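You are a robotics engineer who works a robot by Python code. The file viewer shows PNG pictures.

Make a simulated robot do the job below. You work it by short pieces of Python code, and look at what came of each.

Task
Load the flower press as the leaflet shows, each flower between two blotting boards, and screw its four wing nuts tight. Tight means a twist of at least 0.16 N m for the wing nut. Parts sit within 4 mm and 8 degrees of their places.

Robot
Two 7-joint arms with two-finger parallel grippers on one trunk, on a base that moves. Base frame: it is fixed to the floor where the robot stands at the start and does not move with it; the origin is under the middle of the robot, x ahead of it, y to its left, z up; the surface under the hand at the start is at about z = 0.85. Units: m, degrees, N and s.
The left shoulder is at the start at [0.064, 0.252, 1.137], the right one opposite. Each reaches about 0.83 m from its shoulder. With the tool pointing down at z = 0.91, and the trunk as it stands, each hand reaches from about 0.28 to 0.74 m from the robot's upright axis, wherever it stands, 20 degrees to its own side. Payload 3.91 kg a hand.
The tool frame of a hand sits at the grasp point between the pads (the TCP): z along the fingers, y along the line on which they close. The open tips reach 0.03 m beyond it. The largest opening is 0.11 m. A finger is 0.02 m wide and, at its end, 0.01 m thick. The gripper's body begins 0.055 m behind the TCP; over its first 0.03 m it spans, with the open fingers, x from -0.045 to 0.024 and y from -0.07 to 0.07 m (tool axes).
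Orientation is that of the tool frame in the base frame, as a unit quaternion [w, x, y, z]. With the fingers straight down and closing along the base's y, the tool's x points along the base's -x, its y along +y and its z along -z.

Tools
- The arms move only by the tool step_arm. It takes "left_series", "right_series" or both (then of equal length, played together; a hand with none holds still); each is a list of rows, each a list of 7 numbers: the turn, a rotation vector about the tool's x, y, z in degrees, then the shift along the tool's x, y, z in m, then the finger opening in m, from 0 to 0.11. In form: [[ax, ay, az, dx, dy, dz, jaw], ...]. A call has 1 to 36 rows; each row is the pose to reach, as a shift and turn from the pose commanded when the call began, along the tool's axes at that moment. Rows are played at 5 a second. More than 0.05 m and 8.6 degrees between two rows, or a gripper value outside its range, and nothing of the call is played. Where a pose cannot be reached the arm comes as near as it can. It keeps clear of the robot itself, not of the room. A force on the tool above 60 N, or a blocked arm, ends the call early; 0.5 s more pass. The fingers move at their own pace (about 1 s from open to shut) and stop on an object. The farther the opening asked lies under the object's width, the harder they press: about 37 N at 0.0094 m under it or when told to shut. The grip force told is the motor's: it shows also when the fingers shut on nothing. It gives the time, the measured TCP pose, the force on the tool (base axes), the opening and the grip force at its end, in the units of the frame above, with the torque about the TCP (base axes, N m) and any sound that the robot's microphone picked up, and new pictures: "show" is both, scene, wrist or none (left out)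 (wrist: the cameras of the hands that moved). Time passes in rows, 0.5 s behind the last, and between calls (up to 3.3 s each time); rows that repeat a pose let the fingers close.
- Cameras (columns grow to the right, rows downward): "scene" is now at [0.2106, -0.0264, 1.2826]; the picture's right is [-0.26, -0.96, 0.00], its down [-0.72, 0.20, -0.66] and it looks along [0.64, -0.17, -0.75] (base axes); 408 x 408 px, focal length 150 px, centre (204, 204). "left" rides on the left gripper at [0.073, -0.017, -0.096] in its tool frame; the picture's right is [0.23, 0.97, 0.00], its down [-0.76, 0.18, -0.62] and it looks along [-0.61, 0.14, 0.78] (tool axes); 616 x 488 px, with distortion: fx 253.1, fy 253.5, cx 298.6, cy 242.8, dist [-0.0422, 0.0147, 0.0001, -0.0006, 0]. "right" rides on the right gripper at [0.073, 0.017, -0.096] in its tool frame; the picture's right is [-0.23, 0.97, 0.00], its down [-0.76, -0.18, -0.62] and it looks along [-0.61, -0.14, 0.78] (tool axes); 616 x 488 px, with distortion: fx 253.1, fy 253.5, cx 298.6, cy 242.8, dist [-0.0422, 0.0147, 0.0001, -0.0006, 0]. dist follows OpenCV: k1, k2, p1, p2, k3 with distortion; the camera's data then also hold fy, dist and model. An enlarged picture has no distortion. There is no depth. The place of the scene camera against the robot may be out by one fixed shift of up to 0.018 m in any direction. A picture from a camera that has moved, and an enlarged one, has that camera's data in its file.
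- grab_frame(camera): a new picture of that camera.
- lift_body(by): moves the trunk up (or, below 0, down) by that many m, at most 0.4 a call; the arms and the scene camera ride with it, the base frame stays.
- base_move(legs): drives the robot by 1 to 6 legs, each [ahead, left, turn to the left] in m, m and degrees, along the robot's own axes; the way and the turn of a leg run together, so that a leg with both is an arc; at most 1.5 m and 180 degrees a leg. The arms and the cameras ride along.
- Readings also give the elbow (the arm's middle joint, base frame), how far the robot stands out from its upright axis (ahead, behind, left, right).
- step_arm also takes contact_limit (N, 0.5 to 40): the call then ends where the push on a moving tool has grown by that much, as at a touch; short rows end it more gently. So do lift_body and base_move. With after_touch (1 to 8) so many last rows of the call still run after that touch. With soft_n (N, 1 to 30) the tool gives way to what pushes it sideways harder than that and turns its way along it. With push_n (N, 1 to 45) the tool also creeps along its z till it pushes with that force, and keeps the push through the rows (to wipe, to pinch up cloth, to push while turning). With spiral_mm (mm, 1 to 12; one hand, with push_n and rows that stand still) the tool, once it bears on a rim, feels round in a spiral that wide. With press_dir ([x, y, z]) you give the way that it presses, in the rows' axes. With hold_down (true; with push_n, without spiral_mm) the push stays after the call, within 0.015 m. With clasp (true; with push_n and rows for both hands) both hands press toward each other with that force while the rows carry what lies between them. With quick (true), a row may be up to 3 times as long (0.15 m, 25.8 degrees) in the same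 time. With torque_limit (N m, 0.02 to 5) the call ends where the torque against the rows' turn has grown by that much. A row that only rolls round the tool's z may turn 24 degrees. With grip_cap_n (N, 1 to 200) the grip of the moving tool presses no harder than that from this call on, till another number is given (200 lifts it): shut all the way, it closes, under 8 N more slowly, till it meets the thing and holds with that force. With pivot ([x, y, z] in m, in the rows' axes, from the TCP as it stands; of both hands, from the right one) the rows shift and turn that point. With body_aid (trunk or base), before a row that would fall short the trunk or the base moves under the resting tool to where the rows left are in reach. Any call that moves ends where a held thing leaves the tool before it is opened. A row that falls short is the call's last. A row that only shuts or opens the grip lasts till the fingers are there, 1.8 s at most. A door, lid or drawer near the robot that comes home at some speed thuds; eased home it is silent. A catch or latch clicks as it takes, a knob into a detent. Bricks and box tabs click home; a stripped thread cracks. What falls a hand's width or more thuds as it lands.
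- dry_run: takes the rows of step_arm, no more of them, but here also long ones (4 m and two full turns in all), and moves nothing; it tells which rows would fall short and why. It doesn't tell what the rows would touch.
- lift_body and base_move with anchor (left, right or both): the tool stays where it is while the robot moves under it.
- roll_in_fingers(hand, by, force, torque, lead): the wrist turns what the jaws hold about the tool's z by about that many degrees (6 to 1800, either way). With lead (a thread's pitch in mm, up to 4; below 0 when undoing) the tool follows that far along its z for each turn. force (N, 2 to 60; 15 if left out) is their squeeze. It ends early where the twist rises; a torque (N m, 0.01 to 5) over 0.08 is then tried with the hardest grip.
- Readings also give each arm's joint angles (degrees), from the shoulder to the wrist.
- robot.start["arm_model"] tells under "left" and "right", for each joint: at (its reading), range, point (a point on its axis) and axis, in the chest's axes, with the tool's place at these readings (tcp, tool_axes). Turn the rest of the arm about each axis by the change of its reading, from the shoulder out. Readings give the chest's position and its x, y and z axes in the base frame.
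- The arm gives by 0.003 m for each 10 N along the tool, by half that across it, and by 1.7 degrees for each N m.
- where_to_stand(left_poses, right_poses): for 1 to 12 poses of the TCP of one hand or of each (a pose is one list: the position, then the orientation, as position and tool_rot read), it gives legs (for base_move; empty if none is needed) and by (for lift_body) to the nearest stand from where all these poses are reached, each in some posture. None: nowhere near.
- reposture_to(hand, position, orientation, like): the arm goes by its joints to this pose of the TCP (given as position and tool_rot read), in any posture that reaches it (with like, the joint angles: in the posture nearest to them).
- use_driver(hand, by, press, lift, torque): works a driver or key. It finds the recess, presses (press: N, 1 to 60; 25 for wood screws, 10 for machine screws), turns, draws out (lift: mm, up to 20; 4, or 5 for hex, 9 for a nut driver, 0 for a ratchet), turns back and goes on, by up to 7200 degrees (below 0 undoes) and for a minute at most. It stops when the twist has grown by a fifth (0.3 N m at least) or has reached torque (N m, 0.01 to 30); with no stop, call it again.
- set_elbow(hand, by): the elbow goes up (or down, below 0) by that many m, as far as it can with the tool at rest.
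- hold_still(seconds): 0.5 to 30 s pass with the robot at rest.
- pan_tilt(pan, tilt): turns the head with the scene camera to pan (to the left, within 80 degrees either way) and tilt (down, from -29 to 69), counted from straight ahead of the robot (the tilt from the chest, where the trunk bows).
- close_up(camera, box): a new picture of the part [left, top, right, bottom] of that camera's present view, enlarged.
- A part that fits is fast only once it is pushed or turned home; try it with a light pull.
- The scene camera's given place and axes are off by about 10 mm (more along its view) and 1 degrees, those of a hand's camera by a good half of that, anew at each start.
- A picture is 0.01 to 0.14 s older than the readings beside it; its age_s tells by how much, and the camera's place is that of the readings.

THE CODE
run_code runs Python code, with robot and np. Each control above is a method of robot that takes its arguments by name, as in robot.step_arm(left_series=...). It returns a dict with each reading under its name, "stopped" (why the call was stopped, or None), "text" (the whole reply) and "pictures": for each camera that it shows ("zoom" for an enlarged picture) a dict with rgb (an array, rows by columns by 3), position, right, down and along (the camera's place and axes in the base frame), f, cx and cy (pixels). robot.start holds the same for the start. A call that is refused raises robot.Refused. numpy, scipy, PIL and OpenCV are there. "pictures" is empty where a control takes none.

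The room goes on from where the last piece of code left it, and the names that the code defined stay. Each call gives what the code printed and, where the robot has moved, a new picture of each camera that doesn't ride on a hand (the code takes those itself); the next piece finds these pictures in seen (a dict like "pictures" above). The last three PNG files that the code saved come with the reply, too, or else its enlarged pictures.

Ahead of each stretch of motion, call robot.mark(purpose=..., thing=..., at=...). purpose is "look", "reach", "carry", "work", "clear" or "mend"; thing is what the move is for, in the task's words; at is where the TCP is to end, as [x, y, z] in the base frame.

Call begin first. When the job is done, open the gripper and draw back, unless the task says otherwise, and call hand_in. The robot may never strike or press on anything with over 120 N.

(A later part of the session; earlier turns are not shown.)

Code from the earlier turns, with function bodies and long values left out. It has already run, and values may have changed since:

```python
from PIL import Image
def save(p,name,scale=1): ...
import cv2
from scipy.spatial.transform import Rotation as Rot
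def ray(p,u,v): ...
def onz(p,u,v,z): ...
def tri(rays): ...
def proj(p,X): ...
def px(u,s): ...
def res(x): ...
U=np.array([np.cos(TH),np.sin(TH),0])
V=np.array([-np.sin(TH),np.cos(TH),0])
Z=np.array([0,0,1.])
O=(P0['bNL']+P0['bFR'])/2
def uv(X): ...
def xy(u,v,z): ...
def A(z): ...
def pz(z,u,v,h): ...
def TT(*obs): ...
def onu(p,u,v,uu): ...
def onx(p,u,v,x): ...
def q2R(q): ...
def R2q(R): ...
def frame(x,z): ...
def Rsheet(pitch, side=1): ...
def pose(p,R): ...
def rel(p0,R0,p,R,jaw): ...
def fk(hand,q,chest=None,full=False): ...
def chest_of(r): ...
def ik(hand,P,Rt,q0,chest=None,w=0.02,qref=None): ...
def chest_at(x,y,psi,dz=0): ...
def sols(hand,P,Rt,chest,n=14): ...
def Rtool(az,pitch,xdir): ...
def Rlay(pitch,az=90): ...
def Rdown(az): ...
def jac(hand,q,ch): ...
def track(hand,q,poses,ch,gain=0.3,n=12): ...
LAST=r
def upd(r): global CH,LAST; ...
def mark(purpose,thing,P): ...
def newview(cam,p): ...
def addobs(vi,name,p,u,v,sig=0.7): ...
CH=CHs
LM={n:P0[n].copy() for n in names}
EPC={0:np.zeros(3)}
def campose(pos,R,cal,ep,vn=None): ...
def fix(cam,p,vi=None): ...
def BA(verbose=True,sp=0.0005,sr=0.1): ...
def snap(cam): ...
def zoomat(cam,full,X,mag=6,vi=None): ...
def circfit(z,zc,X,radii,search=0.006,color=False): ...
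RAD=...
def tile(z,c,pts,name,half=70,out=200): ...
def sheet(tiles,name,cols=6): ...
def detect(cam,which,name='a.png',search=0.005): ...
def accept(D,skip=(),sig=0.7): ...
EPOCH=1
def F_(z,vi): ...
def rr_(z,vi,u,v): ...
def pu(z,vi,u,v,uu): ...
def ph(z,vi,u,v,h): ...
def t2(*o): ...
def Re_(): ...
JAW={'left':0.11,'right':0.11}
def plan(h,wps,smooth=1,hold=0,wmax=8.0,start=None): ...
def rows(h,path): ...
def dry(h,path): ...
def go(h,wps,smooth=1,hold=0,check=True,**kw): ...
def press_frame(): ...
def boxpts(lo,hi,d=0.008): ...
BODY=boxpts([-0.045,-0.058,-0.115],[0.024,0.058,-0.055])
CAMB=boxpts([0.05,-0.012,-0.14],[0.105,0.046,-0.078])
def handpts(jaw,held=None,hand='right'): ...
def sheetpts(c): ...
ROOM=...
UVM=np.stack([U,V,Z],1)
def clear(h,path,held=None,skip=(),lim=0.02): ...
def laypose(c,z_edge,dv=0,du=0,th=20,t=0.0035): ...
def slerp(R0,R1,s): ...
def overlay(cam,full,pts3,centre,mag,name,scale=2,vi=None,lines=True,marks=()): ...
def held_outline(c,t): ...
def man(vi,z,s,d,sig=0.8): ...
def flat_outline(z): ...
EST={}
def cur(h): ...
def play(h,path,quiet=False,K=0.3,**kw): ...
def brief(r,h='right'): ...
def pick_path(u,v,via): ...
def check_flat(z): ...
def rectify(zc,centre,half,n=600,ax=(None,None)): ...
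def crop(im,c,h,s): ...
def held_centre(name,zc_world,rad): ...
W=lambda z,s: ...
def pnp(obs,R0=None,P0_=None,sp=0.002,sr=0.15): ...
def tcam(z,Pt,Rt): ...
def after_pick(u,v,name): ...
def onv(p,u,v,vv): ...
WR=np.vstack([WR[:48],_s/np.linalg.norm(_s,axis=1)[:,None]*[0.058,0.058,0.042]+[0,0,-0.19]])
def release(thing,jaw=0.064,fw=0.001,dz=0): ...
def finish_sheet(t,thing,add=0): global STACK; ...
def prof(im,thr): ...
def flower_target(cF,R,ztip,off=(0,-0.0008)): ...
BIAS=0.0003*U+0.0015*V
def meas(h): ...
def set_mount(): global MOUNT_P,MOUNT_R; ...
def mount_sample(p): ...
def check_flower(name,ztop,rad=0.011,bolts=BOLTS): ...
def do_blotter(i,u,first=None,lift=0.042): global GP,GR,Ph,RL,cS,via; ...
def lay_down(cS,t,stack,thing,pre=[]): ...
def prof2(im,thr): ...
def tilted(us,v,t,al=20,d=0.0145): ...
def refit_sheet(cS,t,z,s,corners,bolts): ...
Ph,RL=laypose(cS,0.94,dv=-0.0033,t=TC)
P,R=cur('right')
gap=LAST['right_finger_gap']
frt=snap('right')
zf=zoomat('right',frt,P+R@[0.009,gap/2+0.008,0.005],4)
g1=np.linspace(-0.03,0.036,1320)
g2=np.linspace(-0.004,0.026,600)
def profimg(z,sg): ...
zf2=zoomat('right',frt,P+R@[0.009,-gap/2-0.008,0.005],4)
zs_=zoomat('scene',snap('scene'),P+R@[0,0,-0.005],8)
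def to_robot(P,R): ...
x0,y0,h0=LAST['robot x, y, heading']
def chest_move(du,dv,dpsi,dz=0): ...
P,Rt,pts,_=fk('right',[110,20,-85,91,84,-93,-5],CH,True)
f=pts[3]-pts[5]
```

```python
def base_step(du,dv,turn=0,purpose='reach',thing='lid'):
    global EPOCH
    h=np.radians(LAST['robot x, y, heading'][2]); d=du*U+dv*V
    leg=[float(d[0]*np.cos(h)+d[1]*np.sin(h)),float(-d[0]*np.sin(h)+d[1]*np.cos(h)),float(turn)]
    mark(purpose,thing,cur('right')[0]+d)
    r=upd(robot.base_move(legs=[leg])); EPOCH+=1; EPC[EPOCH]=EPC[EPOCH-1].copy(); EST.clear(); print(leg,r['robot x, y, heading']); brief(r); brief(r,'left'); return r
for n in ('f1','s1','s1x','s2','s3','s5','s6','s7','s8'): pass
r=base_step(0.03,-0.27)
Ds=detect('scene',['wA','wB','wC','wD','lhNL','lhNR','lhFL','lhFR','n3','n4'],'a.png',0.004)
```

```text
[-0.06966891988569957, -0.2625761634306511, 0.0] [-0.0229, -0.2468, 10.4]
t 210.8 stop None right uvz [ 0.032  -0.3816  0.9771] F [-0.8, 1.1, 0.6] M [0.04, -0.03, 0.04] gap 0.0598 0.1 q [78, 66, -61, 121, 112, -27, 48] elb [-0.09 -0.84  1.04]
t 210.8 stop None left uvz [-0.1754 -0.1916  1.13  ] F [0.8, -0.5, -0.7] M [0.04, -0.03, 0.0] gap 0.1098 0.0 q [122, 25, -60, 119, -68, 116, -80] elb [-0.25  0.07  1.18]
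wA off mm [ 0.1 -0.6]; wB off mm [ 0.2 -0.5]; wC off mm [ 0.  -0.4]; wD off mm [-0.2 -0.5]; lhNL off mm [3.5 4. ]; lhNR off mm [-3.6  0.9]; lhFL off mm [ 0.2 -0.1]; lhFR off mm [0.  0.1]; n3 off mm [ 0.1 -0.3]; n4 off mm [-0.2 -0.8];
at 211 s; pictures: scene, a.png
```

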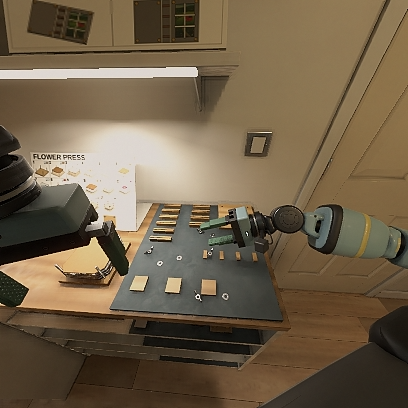

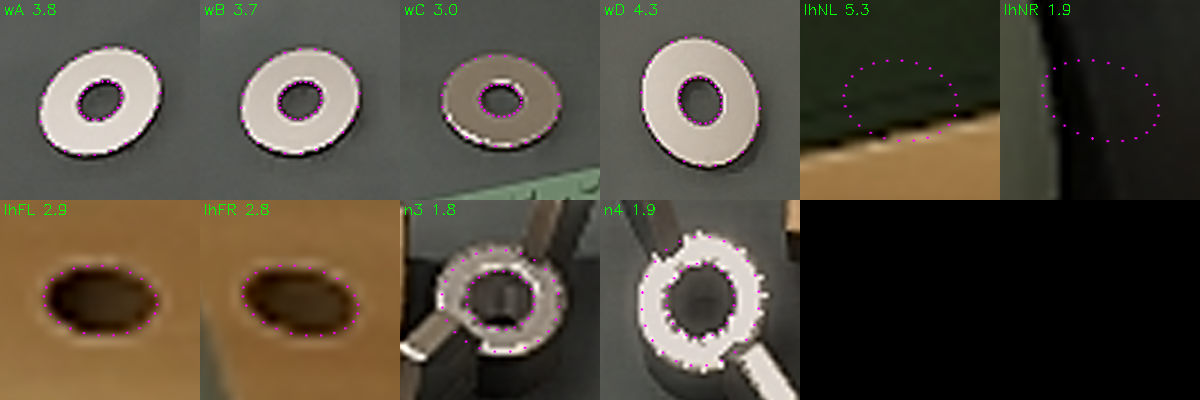

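```python
accept(Ds,skip=('lhNL','lhNR','n3','n4'))
for k in ('bl1','bl2','bl3','bl4','bl5','bl6','card2','card3','card4'): ROOM.pop(k,None)
ROOM['table']=([-0.143,-0.573,0.8],[0.33,0.37,0.8525]); ROOM['mat']=([-0.134,-0.557,0.85],[0.318,-0.114,0.8565]); ROOM['lid']=([0.152,-0.554,0.866],[0.302,-0.404,0.877])
ROOM['stack']=([-0.065,-0.068,0.86],[0.065,0.063,0.8975])
RLID=Rlay(3,90); UG=0.2267-0.010
Ppre=xy(UG,-0.554-0.03-0.025,0.8735)
path=plan('right',[(xy(0.12,-0.57,0.97),slerp(RL,RLID,0.5),0.045,0.2),(xy(0.2,-0.625,0.92),RLID,0.036,0.18),(Ppre-0.008*V,RLID,0.036,0.1),(Ppre,RLID,0.036,0.05)])
clear('right',path); print(dry('right',path))
def armcheck(path,q=None):
    q=np.array(LAST['right_joint angles'] if q is None else q,float); best=(1,)
    for i,(P,R,j) in enumerate(path):
        q,e=ik('right',*to_robot(P,R),q,CH,w=0.03); pts=fk('right',q,CH,True)[2]
        for s,rad in ((0.25,0.07),(0.5,0.07),(0.75,0.06),(1,0.065)):
            Q=uv(pts[5]+(pts[3]-pts[5])*s)
            for n,(lo,hi) in ROOM.items():
                d=np.linalg.norm(np.maximum(np.maximum(np.array(lo)-Q,Q-np.array(hi)),0))-rad
                if d<best[0]: best=(round(float(d),3),n,i,s)
    print('forearm clearance',best,'end q',np.round(q),'err',round(e,1),'elbow',uv(pts[3])); return q
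armcheck(path)
```

```text
clearance mm: {'fing-table': (7.1, 13)} rows 14
every row is in reach
forearm clearance (0.111, 'wall', 12, 0.25) end q [ 68.  51. -42.  43. 154. -86. -16.] err 0.0 elbow [-0.076  -0.7925  0.9799]
at 211 s; pictures: scene
```

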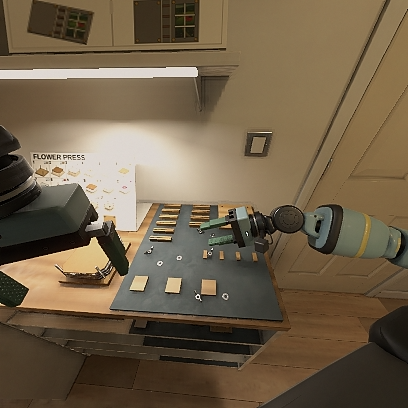

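```python
Ppre=xy(UG,-0.554-0.03-0.025,0.8796)
path=plan('right',[(xy(0.12,-0.57,0.97),slerp(RL,RLID,0.5),0.04,0.2),(xy(0.2,-0.625,0.92),RLID,0.024,0.18),(Ppre-0.008*V,RLID,0.024,0.1),(Ppre,RLID,0.024,0.05)])
mark('reach','lid',Ppre+0.045*V)
r=play('right',path,grip_cap_n=200)
frt=snap('right'); mount_sample(frt); save(frt,'a.png',1.7)
zrH=zoomat('right',frt,xy(0.19,-0.554,0.866),3); save(zrH,'b.png',1.9)
fs=snap('scene'); zsP=zoomat('scene',fs,xy(0.2,-0.54,0.87),6); save(zsP,'c.png',2.4)
```

```text
t 214.1 stop None right uvz [ 0.2178 -0.6088  0.8788] F [-0.5, -0.4, 0.1] M [-0.01, 0.02, 0.02] gap 0.0237 0.1 q [64, 47, -23, 44, 138, -89, -10] elb [-0.08 -0.78  0.96]
   err mm [ 1.1  0.2 -0.8] deg [-0.02  0.04 -0.  ]
cam-tcp mm [ 0.1 -0.9  0.2] mean [-0.1  0.1  0.4]
at 214 s; pictures: scene, a.png, b.png, c.png
```

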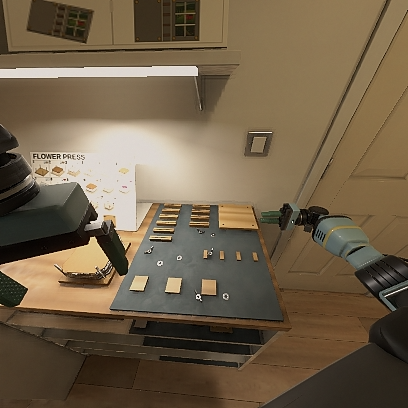

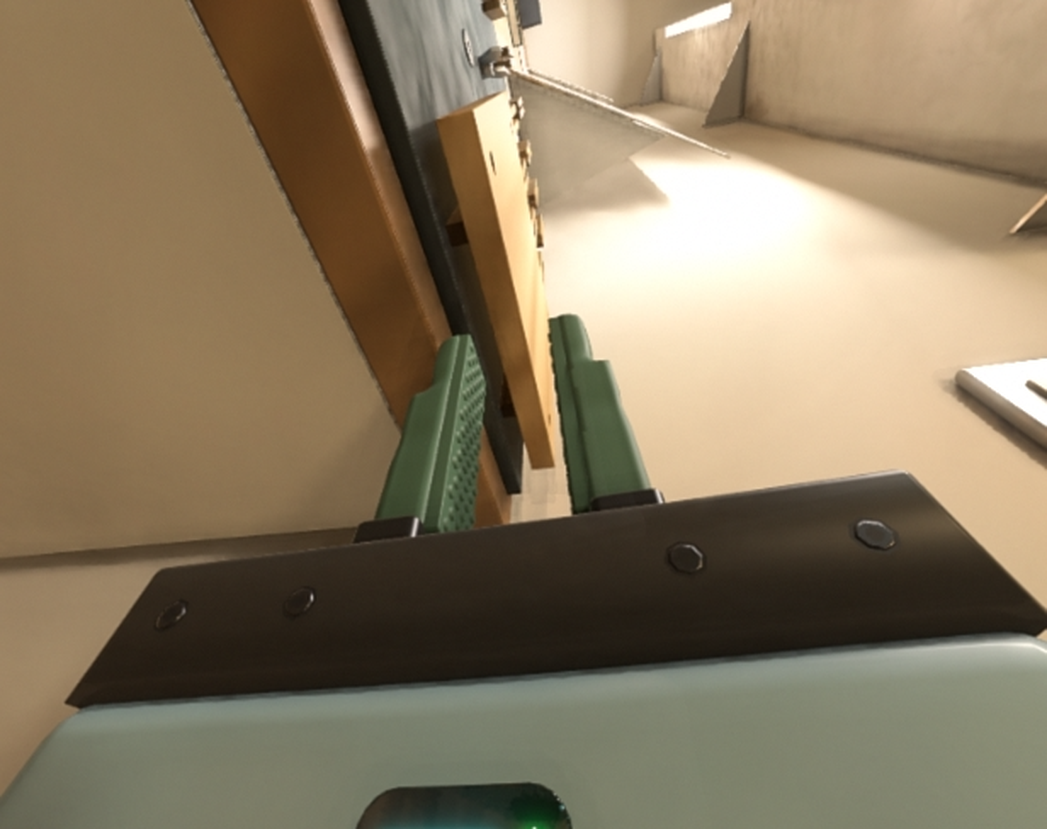

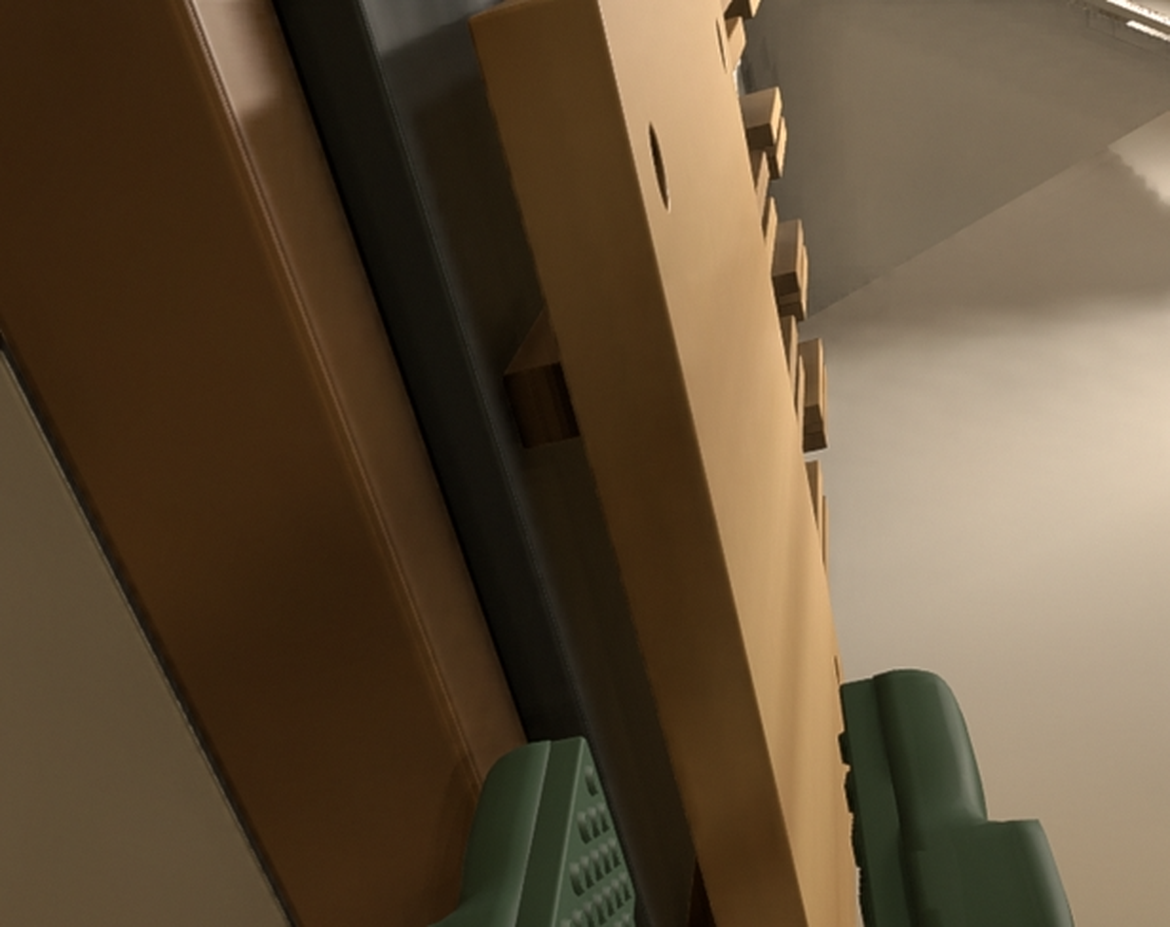

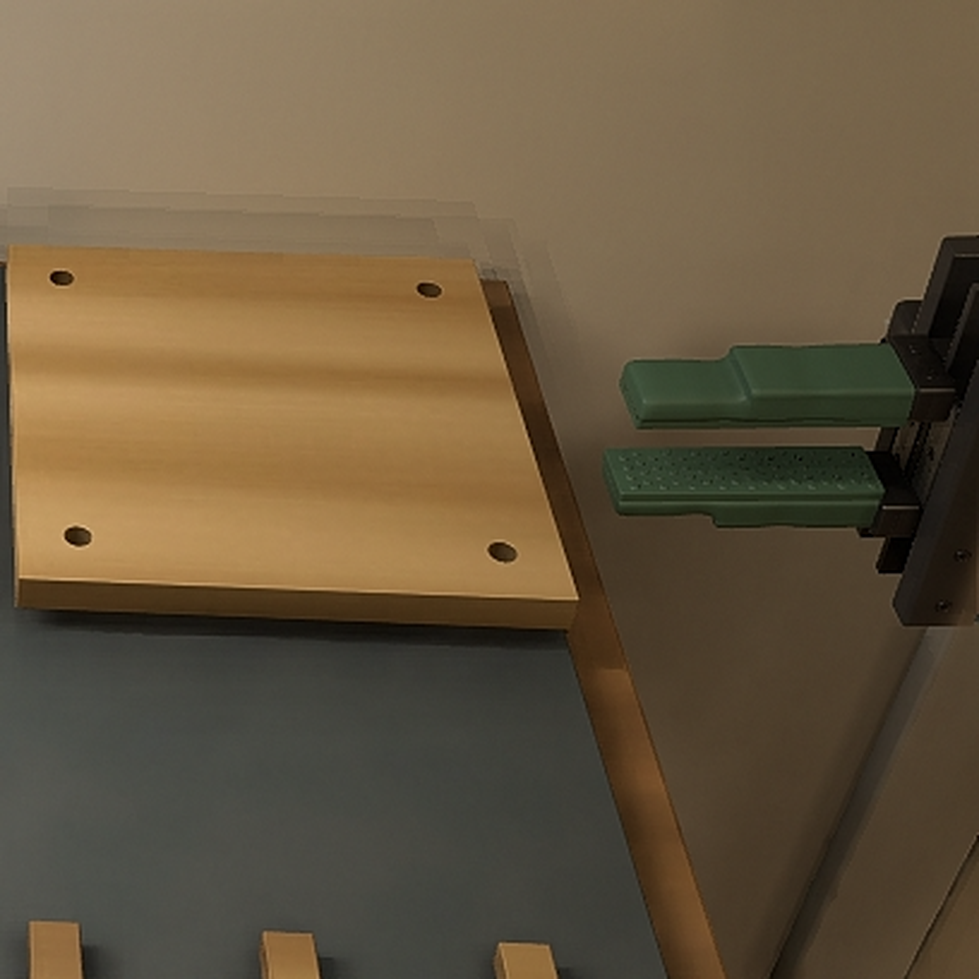

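```python
P,R=cur('right'); tc=tcam(zrH,P,R); fP=fix('scene',zsP)
print('lid corners',uv(onz(fP,px(578,2.4),px(599,2.4),0.877)),uv(onz(fP,px(472,2.4),px(259,2.4),0.877)),uv(onz(fP,px(20,2.4),px(577,2.4),0.877)),'hole',uv(onz(fP,px(502,2.4),px(551,2.4),0.877)))
X,e=tri([ray(tc,px(470,1.9),px(17,1.9)),ray(fP,px(567,2.4),px(630,2.4))]); print('lid lower corner',uv(X),e)
for nm,vv,ps in (('lid bottom',-0.5537,[(470,17),(580,430),(700,860)]),('lid top',-0.5537,[(598,0),(690,400),(805,926)]),('mat top',-0.557,[(358,0),(470,350),(540,570)]),('mat bottom',-0.557,[(272,0),(400,380),(525,735)]),('table edge',-0.572,[(205,0),(335,400),(475,780)])):
    print(nm,[np.round(uv(onv(tc,px(u,1.9),px(v,1.9),vv)),4).tolist() for u,v in ps])
for zz_ in (0.8565,): print('batten foot',uv(onz(tc,px(505,1.9),px(374,1.9),zz_)),uv(onz(tc,px(525,1.9),px(446,1.9),zz_)),uv(onz(tcam(frt,P,R),px(503,1.7),px(403,1.7),zz_)),uv(onz(tcam(frt,P,R),px(507,1.7),px(417,1.7),zz_)))
for nm,p in (('lower finger top tip',(586,738)),('lower finger underside',(497,760)),('upper finger',(841,683))):
    o,d=ray(tc,px(p[0],1.9),px(p[1],1.9)); o_=R.T@(o-P); d_=R.T@d; X=o_+d_*(0.030-o_[2])/d_[2]; print(nm,X,uv(P+R@X))
```

```text
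lid corners [ 0.1517 -0.5533  0.877 ] [ 0.3014 -0.5535  0.877 ] [ 0.1522 -0.4037  0.877 ] hole [ 0.1688 -0.5365  0.877 ]
lid lower corner [ 0.1498 -0.5521  0.8668] [4.6429158470607885e-05, 4.642915847056791e-05]
lid bottom [[0.1497, -0.5537, 0.8671], [0.1855, -0.5537, 0.8668], [0.2396, -0.5537, 0.867]]
lid top [[0.151, -0.5537, 0.8784], [0.1849, -0.5537, 0.8786], [0.2522, -0.5537, 0.8782]]
mat top [[0.1464, -0.557, 0.8588], [0.1751, -0.557, 0.859], [0.1978, -0.557, 0.8592]]
mat bottom [[0.1448, -0.557, 0.8515], [0.1763, -0.557, 0.8512], [0.2167, -0.557, 0.8515]]
table edge [[0.1436, -0.572, 0.8513], [0.1733, -0.572, 0.8498], [0.2133, -0.572, 0.8495]]
batten foot [ 0.1827 -0.5367  0.8565] [ 0.1905 -0.5374  0.8565] [ 0.2728 -0.53    0.8565] [ 0.282  -0.5302  0.8565]
lower finger top tip [ 0.0103 -0.013   0.03  ] [ 0.2067 -0.5797  0.8648]
lower finger underside [ 0.0099 -0.0223  0.03  ] [ 0.2071 -0.5802  0.8555]
upper finger [0.0107 0.0123 0.03  ] [ 0.2063 -0.5783  0.8901]
at 214 s; pictures: none, as the robot has not moved
```

```python
ROOM['table']=([-0.143,-0.573,0.8],[0.33,0.37,0.8505]); ROOM['lid']=([0.152,-0.5535,0.865],[0.302,-0.4037,0.877])
RPU=Rlay(55,90); UL=0.2267; P,R=cur('right')
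Pa=xy(UL,-0.398,0.8935); Pb=xy(UL,-0.4332,0.8935)
path=plan('right',[(P+0.04*Z-0.004*V,slerp(R,RPU,0.15),0.02,0.15),(xy(UL,-0.5,0.935),slerp(R,RPU,0.7),0.003,0.2),(Pa+0.03*Z,RPU,0.002,0.18),(Pa,RPU,0.002,0.07)])
clear('right',path); print(dry('right',path)); armcheck(path)
```

```text
clearance mm: {'fing-lid': (1.0, 11), 'fing-mat': (5.8, 11), 'fing-railC': (6.9, 11), 'fing-table': (11.7, 0)} rows 12
every row is in reach
forearm clearance (0.088, 'wall', 9, 0.25) end q [ 90.  37. -53.  68.  89. -74.  41.] err 0.0 elbow [-0.0148 -0.6981  1.0185]
at 214 s; pictures: scene
```

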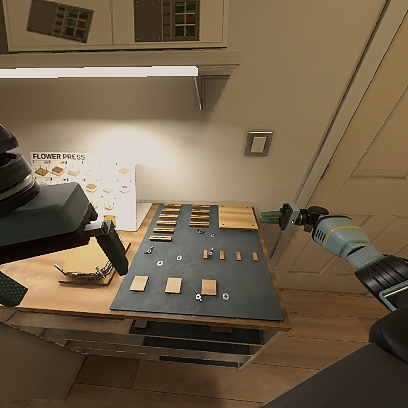

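```python
def handpts(jaw,held=None,hand='right'):
    f=[]
    for s in (1,-1):
        for lo,hi in (([-0.01,0,0.003],[0.01,0.010,0.0305]),([-0.01,0,-0.055],[0.01,0.015,0.003])):
            p=boxpts(lo,hi,0.004); p[:,1]=s*(p[:,1]+jaw/2); f.append(p)
    d={'fing':np.vstack(f),'body':BODY,'cam':CAMB*[1,1 if hand=='right' else -1,1],'wrist':WR}
    if held is not None: d['held']=held
    return d
Pa=xy(UL,-0.3965,0.8935); Pb=xy(UL,-0.4328,0.8935)
path=plan('right',[(P+0.04*Z-0.004*V,slerp(R,RPU,0.15),0.02,0.15),(xy(UL,-0.5,0.937),slerp(R,RPU,0.7),0.003,0.2),(Pa+0.035*Z,RPU,0.001,0.18),(Pa,RPU,0.001,0.07)])
clear('right',path)
mark('reach','lid',Pa)
r=play('right',path)
assert not r['stopped'] and np.linalg.norm(r['right_contact_force'])<3
mark('work','lid',Pb)
r=play('right',plan('right',[(Pb,RPU,0.001,0.035)]))
fs=snap('scene'); zsP=zoomat('scene',fs,xy(0.2,-0.5,0.88),5); save(zsP,'c.png',2.4)
frt=snap('right'); save(frt,'a.png',1.5)
```

```text
clearance mm: {'fing-lid': (4.3, 12), 'fing-railC': (5.0, 12), 'fing-mat': (5.4, 12), 'fing-table': (11.1, 0)} rows 13
t 217.0 stop None right uvz [ 0.2263 -0.3949  0.8913] F [-0.5, -1.1, 0.4] M [0.01, -0.07, -0.01] gap 0.0001 26.3 q [89, 37, -54, 68, 89, -74, 41] elb [-0.02 -0.7   1.02]
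   err mm [-0.4  1.6 -2.2] deg [0.18 0.17 0.1 ]
t 219.0 stop None right uvz [ 0.2258 -0.4332  0.8948] F [1.1, 1.0, 5.4] M [0.15, -0.14, -0.02] gap 0.0001 26.8 q [88, 42, -54, 70, 92, -74, 39] elb [-0.02 -0.73  1.02]
   err mm [-0.9 -0.4  1.3] deg [ 0.09 -0.06  0.03]
at 219 s; pictures: scene, c.png, a.png
```

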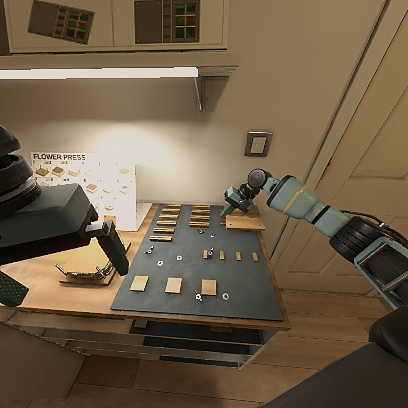

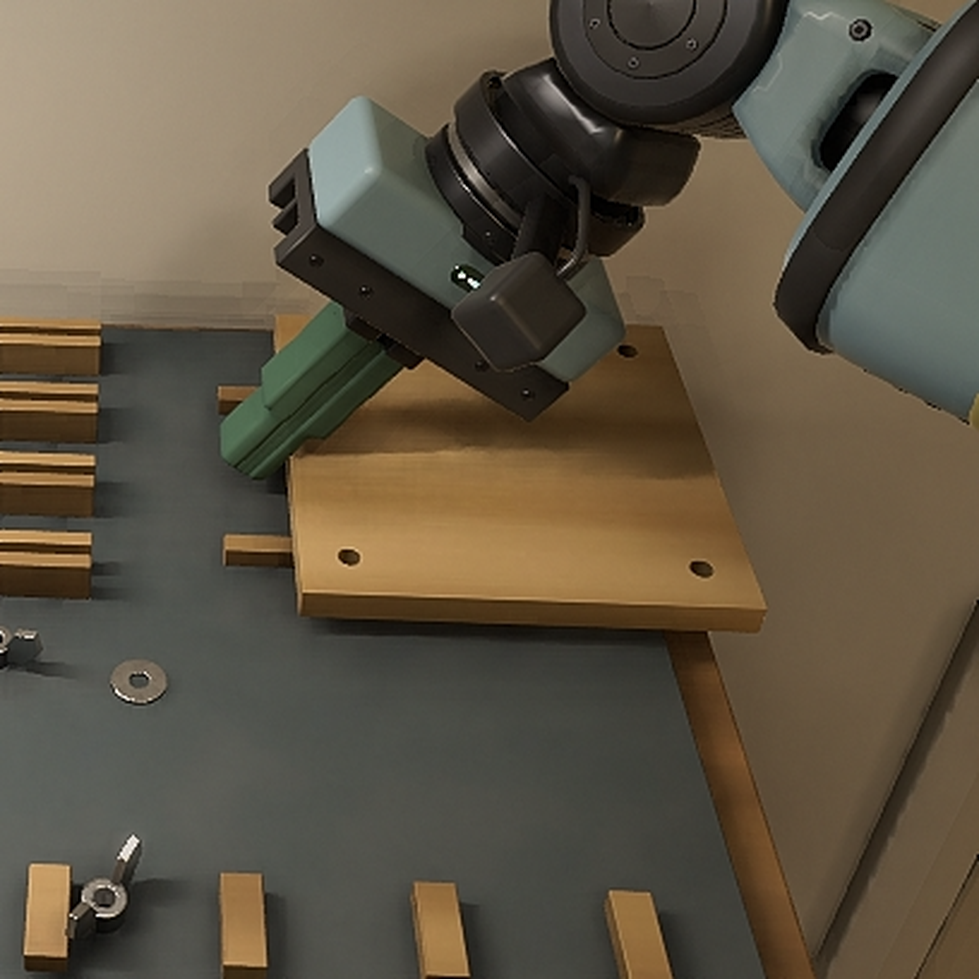

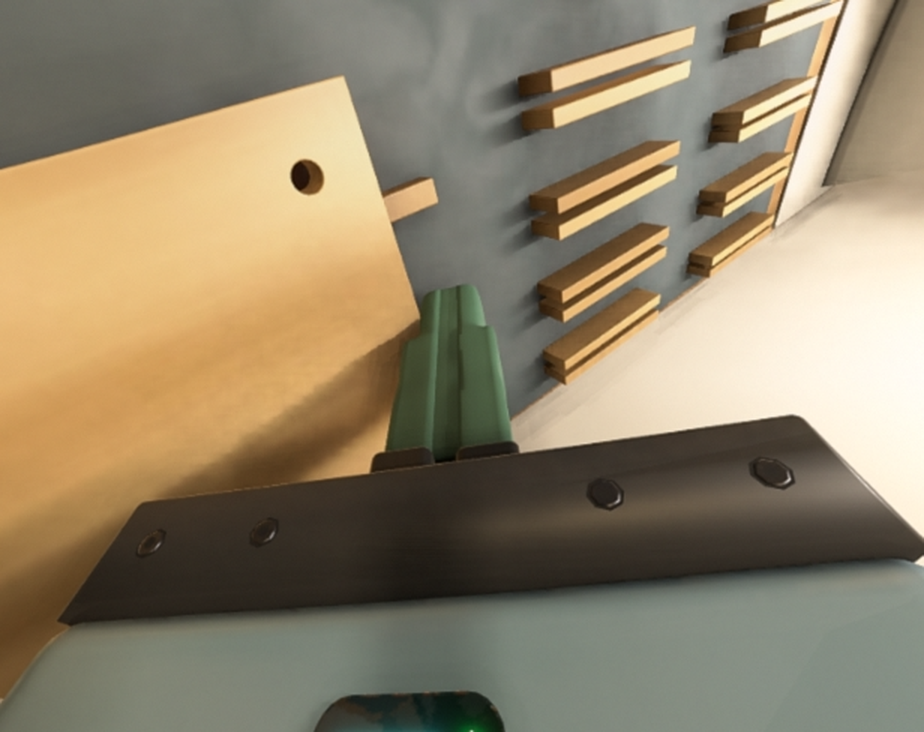

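```python
fP=fix('scene',zsP); dsh=onz(fP,px(138,2.4),px(681,2.4),LM['wC'][2])-LM['wC']; print('view shift',dsh@UVM)
pts=np.array([uv(onz(fP,px(u,2.4),px(v,2.4),0.877)-dsh) for u,v in [(766,611),(663,328),(301,595),(349,556),(701,568),(627,351)]]); print(pts)
LE=(pts[0,1]+pts[1,1])/2; LU=(pts[4,0]+pts[5,0])/2; print('edge',LE,'centre u',LU,'yaw',np.degrees(np.arctan2(pts[5,1]-pts[4,1],pts[5,0]-pts[4,0])),np.degrees(np.arctan2(pts[3,0]-pts[4,0],pts[3,1]-pts[4,1])))
ROOM['lid']=([0.152,LE,0.865],[0.302,LE+0.15,0.877])
RLID=Rlay(2,90); UG=LU-0.011; P,R=cur('right')
Pg=xy(UG,LE+0.026-0.0305,0.8715+0.001)
path=plan('right',[(P+0.035*Z+0.003*V,R,0.004,0.1),(xy(0.222,-0.54,0.935),slerp(R,RLID,0.5),0.02,0.2),(xy(UG,Pg@V-O@V-0.05,0.90),RLID,0.019,0.2),(Pg-0.042*V,RLID,0.019,0.1),(Pg-0.034*V,RLID,0.019,0.06)])
clear('right',path[2:]+[(Pg,RLID,0.019)]); print(dry('right',path+[(Pg,RLID,0.019)])); armcheck(path)
```

```text
view shift [0.0002 0.0008 0.    ]
[[ 0.1511 -0.5831  0.877 ]
 [ 0.3008 -0.5834  0.877 ]
 [ 0.1506 -0.4332  0.877 ]
 [ 0.1694 -0.4504  0.877 ]
 [ 0.1697 -0.5668  0.877 ]
 [ 0.2856 -0.5664  0.877 ]]
edge -0.5832875044576444 centre u 0.2276144558408989 yaw 0.19101731702772506 -0.14223321814959886
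clearance mm: {'fing-mat': (0.9, 11), 'fing-table': (1.4, 11), 'fing-lid': (2.3, 11)} rows 12
every row is in reach
forearm clearance (0.09, 'wall', 1, 0.25) end q [ 64.  46. -22.  39. 138. -92. -12.] err 0.0 elbow [-0.0786 -0.7768  0.9601]
at 219 s; pictures: scene
```

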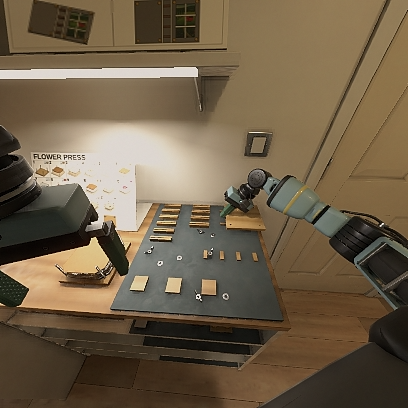

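```python
import inspect
print(len(path))
for p in path: print(np.round(uv(p[0]),4), round(p[2],4))
print('Pg',uv(Pg),'RLID',np.round(RLID,3))
print(cur('right'), JAW)
```

```text
13
[ 0.2264 -0.4325  0.8986] 0.001
[ 0.2264 -0.4326  0.9122] 0.0026
[ 0.226  -0.4419  0.9255] 0.0047
[ 0.225  -0.4665  0.9309] 0.0093
[ 0.2237 -0.4982  0.9327] 0.0139
[ 0.2224 -0.5293  0.9324] 0.0185
[ 0.2209 -0.5588  0.9272] 0.0198
[ 0.2194 -0.5873  0.9181] 0.0195
[ 0.2179 -0.6137  0.9076] 0.0192
[ 0.2169 -0.63    0.8946] 0.019
[ 0.2166 -0.6303  0.8812] 0.019
[ 0.2166 -0.6242  0.8739] 0.019
[ 0.2166 -0.6218  0.8725] 0.019
Pg [ 0.2166 -0.5878  0.8725] RLID [[-0.982  0.007  0.189]
 [ 0.189  0.034  0.981]
 [ 0.     0.999 -0.035]]
(array([ 0.6555, -0.3992,  0.8939]), array([[-0.982 ,  0.1546,  0.1087],
       [ 0.189 ,  0.8042,  0.5636],
       [-0.0003,  0.574 , -0.8189]])) {'left': 0.11, 'right': 0.001}
at 219 s; pictures: none, as the robot has not moved
```

```python
mark('reach','lid',Pg)
r=play('right',path,K=0.5)
print(uv(cur('right')[0]),uv(meas('right')[0]))
f=snap('right'); save(f,'a') if False else None
```

```text
t 221.9 stop None right uvz [ 0.2165 -0.623   0.8712] F [0.3, -0.4, 1.5] M [0.0, 0.01, 0.01] gap 0.0185 0.0 q [65, 46, -22, 39, 138, -92, -12] elb [-0.08 -0.77  0.96]
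   err mm [-0.1 -1.2 -1.3] deg [-0.05  0.13 -0.16]
[ 0.2166 -0.6224  0.8719] [ 0.2165 -0.623   0.8712]
at 222 s; pictures: scene
```

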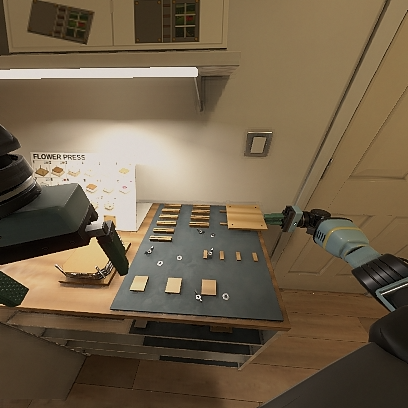

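```python
f=snap('right'); save(f,'a.png',1.5)
s=snap('scene')
z=zoomat('scene',s,xy(LU,LE,0.871),6); save(z,'b.png',2)
edge=np.array([xy(LU-0.075,LE,0.877),xy(LU+0.075,LE,0.877),xy(LU+0.075,LE,0.865),xy(LU-0.075,LE,0.865)])
overlay('right',f,edge,xy(UG,LE,0.871),3,'c.png',2);
```

```text
at 222 s; pictures: a.png, b.png, c.png
```

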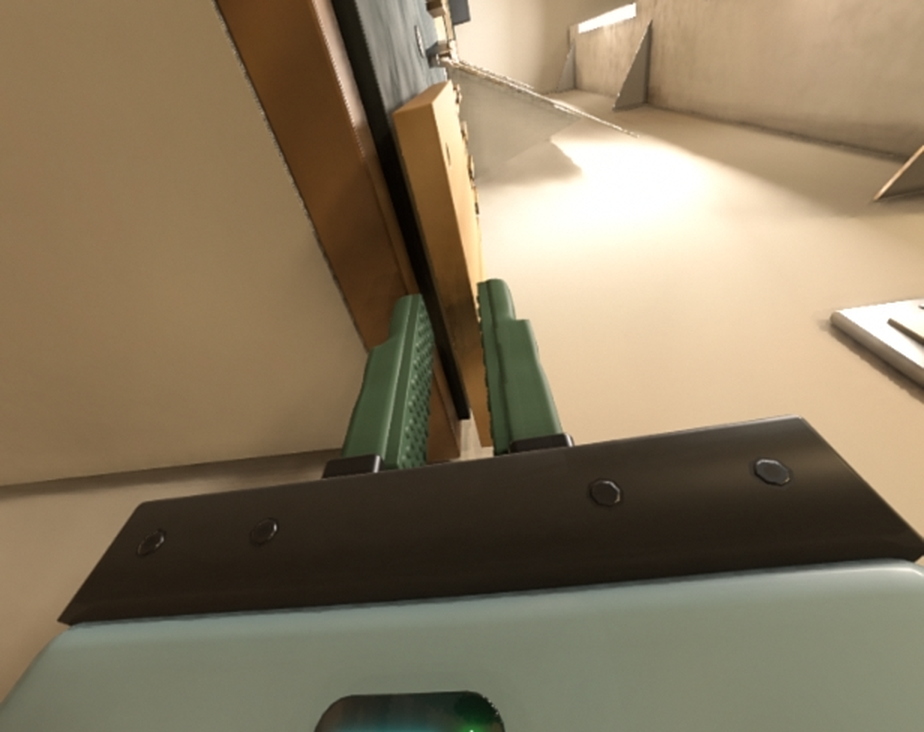

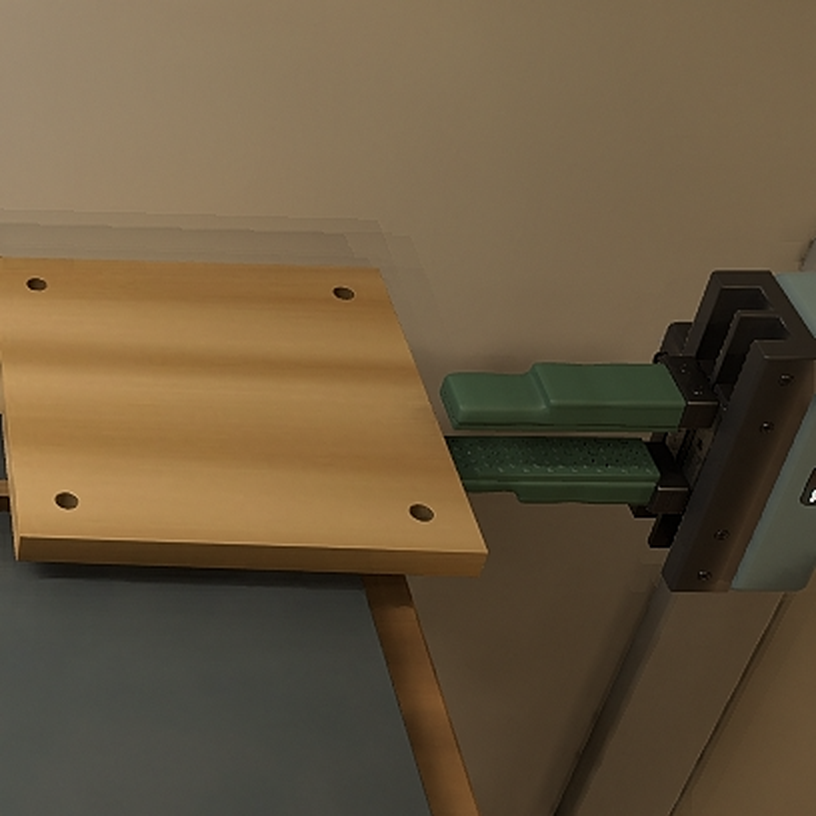

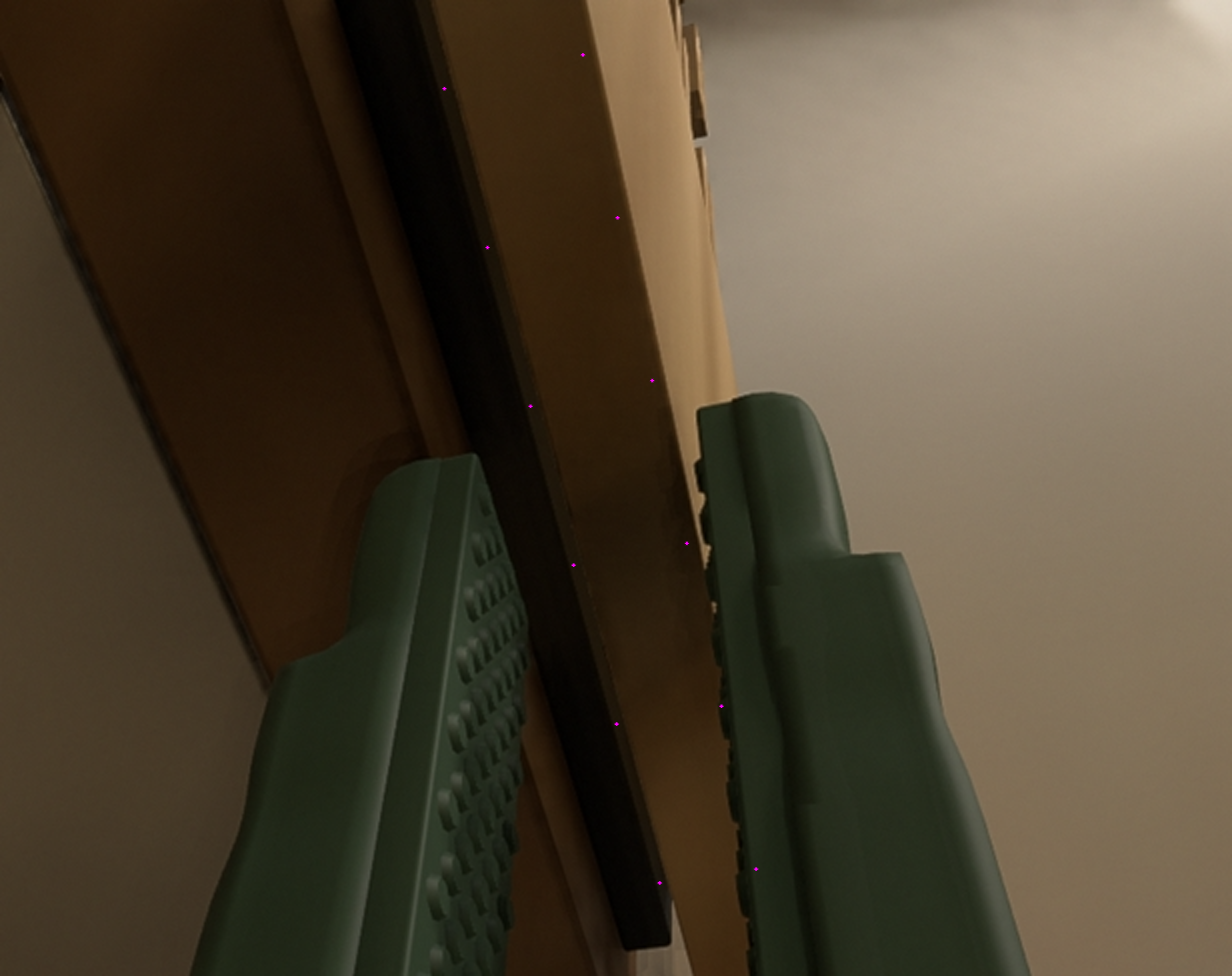

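```python
EST['right']=(meas('right')[0],cur('right')[1])
Pg=xy(UG,LE+0.0245-0.0305,0.8727)
mark('reach','lid',Pg)
path=plan('right',[(Pg,RLID,0.019,0.025)],smooth=0)
r=play('right',path,contact_limit=5)
f=snap('right'); overlay('right',f,edge,xy(UG,LE,0.871),3,'c.png',2);
s=snap('scene'); z=zoomat('scene',s,xy(LU,LE,0.871),6); save(z,'b.png',2)
```

```text
t 223.7 stop None right uvz [ 0.2156 -0.5862  0.8734] F [0.1, -0.9, 0.2] M [0.03, 0.02, 0.0] gap 0.0185 0.0 q [62, 45, -22, 46, 138, -86, -10] elb [-0.09 -0.77  0.95]
   err mm [-1.1  3.   0.7] deg [-0.05  0.13 -0.16]
at 224 s; pictures: scene, c.png, b.png
```

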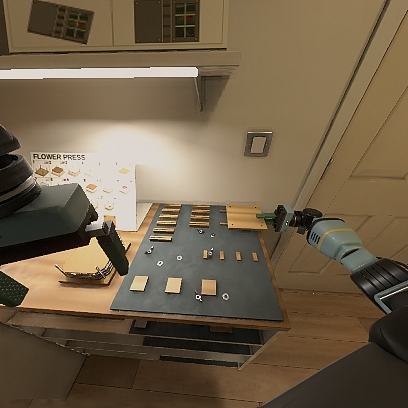

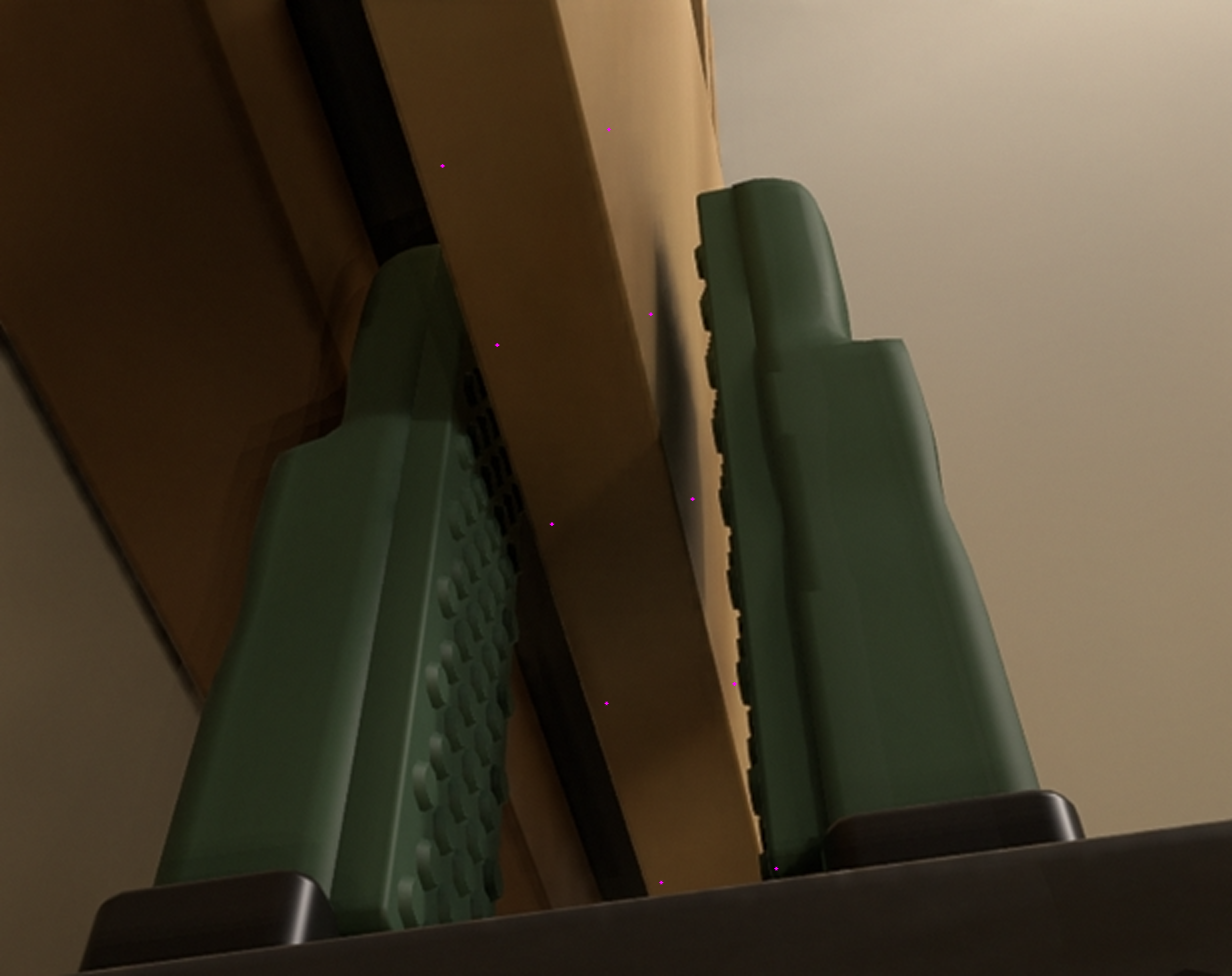

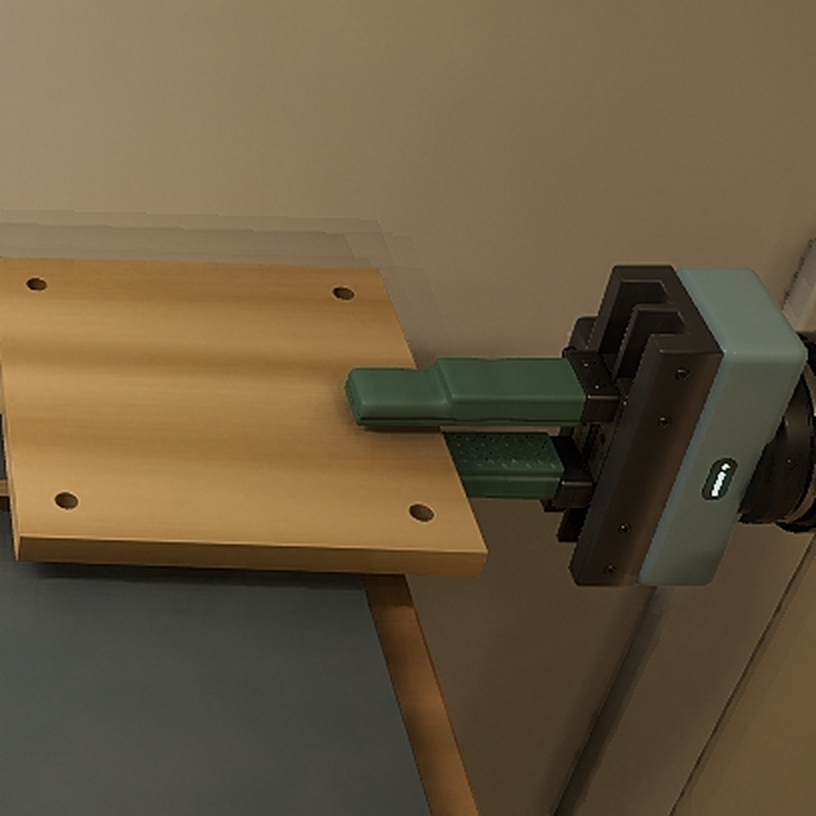

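```python
R0L=Rlay(0,90)
Pc=cur('right')[0]; Pq=Pc.copy(); Pq[2]-=0.0015
mark('reach','lid',Pq)
path=[(Pc+(Pq-Pc)*0.5,Rlay(1,90),0.012),(Pq,R0L,0.0),(Pq,R0L,0.0),(Pq,R0L,0.0)]
r=play('right',path)
```

```text
t 224.6 stop None right uvz [ 0.2157 -0.587   0.8719] F [1.2, 0.4, 0.3] M [-0.04, 0.01, 0.0] gap 0.0118 37.3 q [63, 44, -21, 44, 139, -88, -11] elb [-0.08 -0.77  0.95]
   err mm [-0.6  1.3  0.5] deg [ 0.01 -0.08 -0.07]
at 225 s; pictures: scene
```

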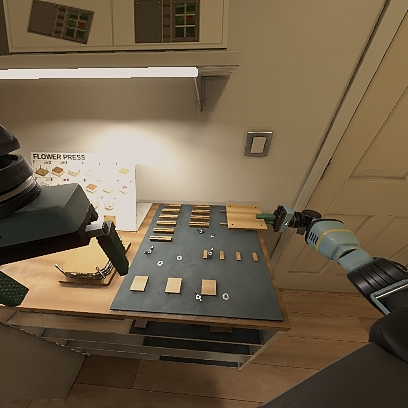

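```python
print(ROOM)
print({k:np.round(uv(v),4).tolist() for k,v in LM.items() if k[0] in 'wnb'})
print(RAD)
print(CH, LAST['robot x, y, heading'])
print([k for k in LAST.keys()])
```

```text
{'table': ([-0.143, -0.573, 0.8], [0.33, 0.37, 0.8505]), 'mat': ([-0.134, -0.557, 0.85], [0.318, -0.114, 0.8565]), 'wall': ([0.325, -2, 0], [0.5, 2, 2]), 'shelf': ([0.11, -0.42, 1.33], [0.33, 0.6, 1.6]), 'lid': ([0.152, np.float64(-0.5832875044576444), 0.865], [0.302, np.float64(-0.4332875044576444), 0.877]), 'base': ([-0.072, -0.078, 0.85], [0.078, 0.072, 0.863]), 'counter': ([-0.3, 0.368, 0], [0.33, 1, 0.9]), 'leaf1': ([0.133, -0.075, 0.85], [0.33, 0.23, 0.927]), 'leaf2': ([0.15, -0.075, 0.85], [0.33, 0.23, 0.997]), 'leaf3': ([0.17, -0.075, 0.85], [0.33, 0.23, 1.0870000000000002]), 'railB': ([0.083, -0.23, 0.86], [0.3, -0.147, 0.873]), 'railC': ([0.164, -0.365, 0.86], [0.3, -0.283, 0.873]), 'bNR': ([np.float64(-0.057992804575870985), np.float64(-0.06316599897477222), 0.86], [np.float64(-0.05299280457587098), np.float64(-0.058165998974772225), np.float64(0.9235436638438222)]), 'bNL': ([np.float64(-0.05753269541500927), np.float64(0.05330771307963723), 0.86], [np.float64(-0.05253269541500927), np.float64(0.05830771307963723), np.float64(0.923493294019236)]), 'bFR': ([np.float64(0.058447960021495604), np.float64(-0.06350329476083626), 0.86], [np.float64(0.06344796002149561), np.float64(-0.05850329476083625), np.float64(0.9235404592189084)]), 'bFL': ([np.float64(0.05949048101437564), np.float64(0.053217136361708384), 0.86], [np.float64(0.06449048101437564), np.float64(0.05821713636170839), np.float64(0.9235246560045629)]), 'n1': ([np.float64(0.023911246407408687), np.float64(-0.17853492772612478), 0.86], [np.float64(0.05591124640740869), np.float64(-0.14653492772612475), 0.875]), 'n2':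 ([np.float64(0.12203865363483864), np.float64(-0.34889150869386826), 0.86], [np.float64(0.15403865363483865), np.float64(-0.31689150869386823), 0.875]), 'n3': ([np.float64(0.025947816420319465), np.float64(-0.387328480648874), 0.86], [np.float64(0.057947816420319466), np.float64(-0.35532848064887396), 0.875]), 'n4': ([np.float64(-0.11102500777774511), np.float64(-0.3572675114233265), 0.86], [np.float64(-0.08102500777774511), np.float64(-0.3272675114233265), 0.875]), 'blockD': ([-0.092, -0.185, 0.85], [-0.05, -0.143, 0.8645]), 'gus0': ([np.float64(0.31), -0.33, np.float64(1.25365)], [0.33, -0.318, 1.35]), 'gus1': ([np.float64(0.29), -0.33, np.float64(1.2642499999999999)], [0.33, -0.318, 1.35]), 'gus2': ([np.float64(0.26999999999999996), -0.33, np.float64(1.2748499999999998)], [0.33, -0.318, 1.35]), 'gus3': ([np.float64(0.24999999999999994), -0.33, np.float64(1.28545)], [0.33, -0.318, 1.35]), 'gus4': ([np.float64(0.22999999999999993), -0.33, np.float64(1.29605)], [0.33, -0.318, 1.35]), 'gus5': ([np.float64(0.2099999999999999), -0.33, np.float64(1.3066499999999999)], [0.33, -0.318, 1.35]), 'gus6': ([np.float64(0.1899999999999999), -0.33, np.float64(1.31725)], [0.33, -0.318, 1.35]), 'gus7': ([np.float64(0.16999999999999987), -0.33, np.float64(1.32785)], [0.33, -0.318, 1.35]), 'nb1': ([0.03, -0.418, 0.85], [0.062, -0.404, 0.8645]), 'nb2': ([0.03, -0.53, 0.85], [0.062, -0.512, 0.8645]), 'blockP': ([-0.092, -0.287, 0.85], [-0.048, -0.243, 0.8645]), 'stack': ([-0.065, -0.068, 0.86], [0.065, 0.063, 0.8975])}
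{'wA': [-0.0008, -0.2094, 0.8584], 'wB': [0.0225, -0.2685, 0.8583], 'wC': [0.1275, -0.3805, 0.8584], 'wD': [-0.0885, -0.4174, 0.8584], 'n1': [0.0378, -0.1619, 0.8646], 'n2': [0.137, -0.3321, 0.8645], 'n3': [0.0409, -0.3711, 0.8646], 'n4': [-0.096, -0.3423, 0.8646], 'bNR': [-0.0582, -0.0603, 0.9234], 'bNL': [-0.0584, 0.0564, 0.9233], 'bFR': [0.0584, -0.06, 0.9233], 'bFL': [0.0585, 0.0568, 0.9233]}
{'wA': [0.009, 0.0032], 'wB': [0.009, 0.0032], 'wC': [0.009, 0.0032], 'wD': [0.009, 0.0032], 'daisy': [0.0105], 'purple': [0.0108], 'poppy': [0.011], 'lhNL': [0.00395], 'lhFR': [0.00395], 'lhNR': [0.00395], 'lhFL': [0.00395], 'n1': [0.0059, 0.0034], 'n2': [0.0059, 0.0034], 'n3': [0.0059, 0.0034], 'n4': [0.0059, 0.0034], 'bNR': [0.0019], 'bNL': [0.0019], 'bFR': [0.0019], 'bFL': [0.0019], 'f1': [0.011]}
(array([ 0.0231, -0.2356,  1.1414]), array([[ 0.8765, -0.1786,  0.447 ],
       [ 0.1591,  0.9839,  0.0812],
       [-0.4543,  0.    ,  0.8909]])) [-0.0228, -0.2465, 10.4]
['stopped', 'text', 'time', 'left_position', 'left_tool_rot', 'left_contact_force', 'left_mean force', 'left_moment', 'left_finger_gap', 'left_finger_force', 'left_joint angles', 'left_elbow', 'right_position', 'right_tool_rot', 'right_contact_force', 'right_mean force', 'right_moment', 'right_finger_gap', 'right_finger_force', 'right_joint angles', 'right_elbow', "right joints allow a turn about the tool's z of", 'trunk travel left (down, up)', 'robot x, y, heading', 'stands out', 'chest position', 'chest axes', 'head pan, tilt', 'pictures']
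at 225 s; pictures: none, as the robot has not moved
```

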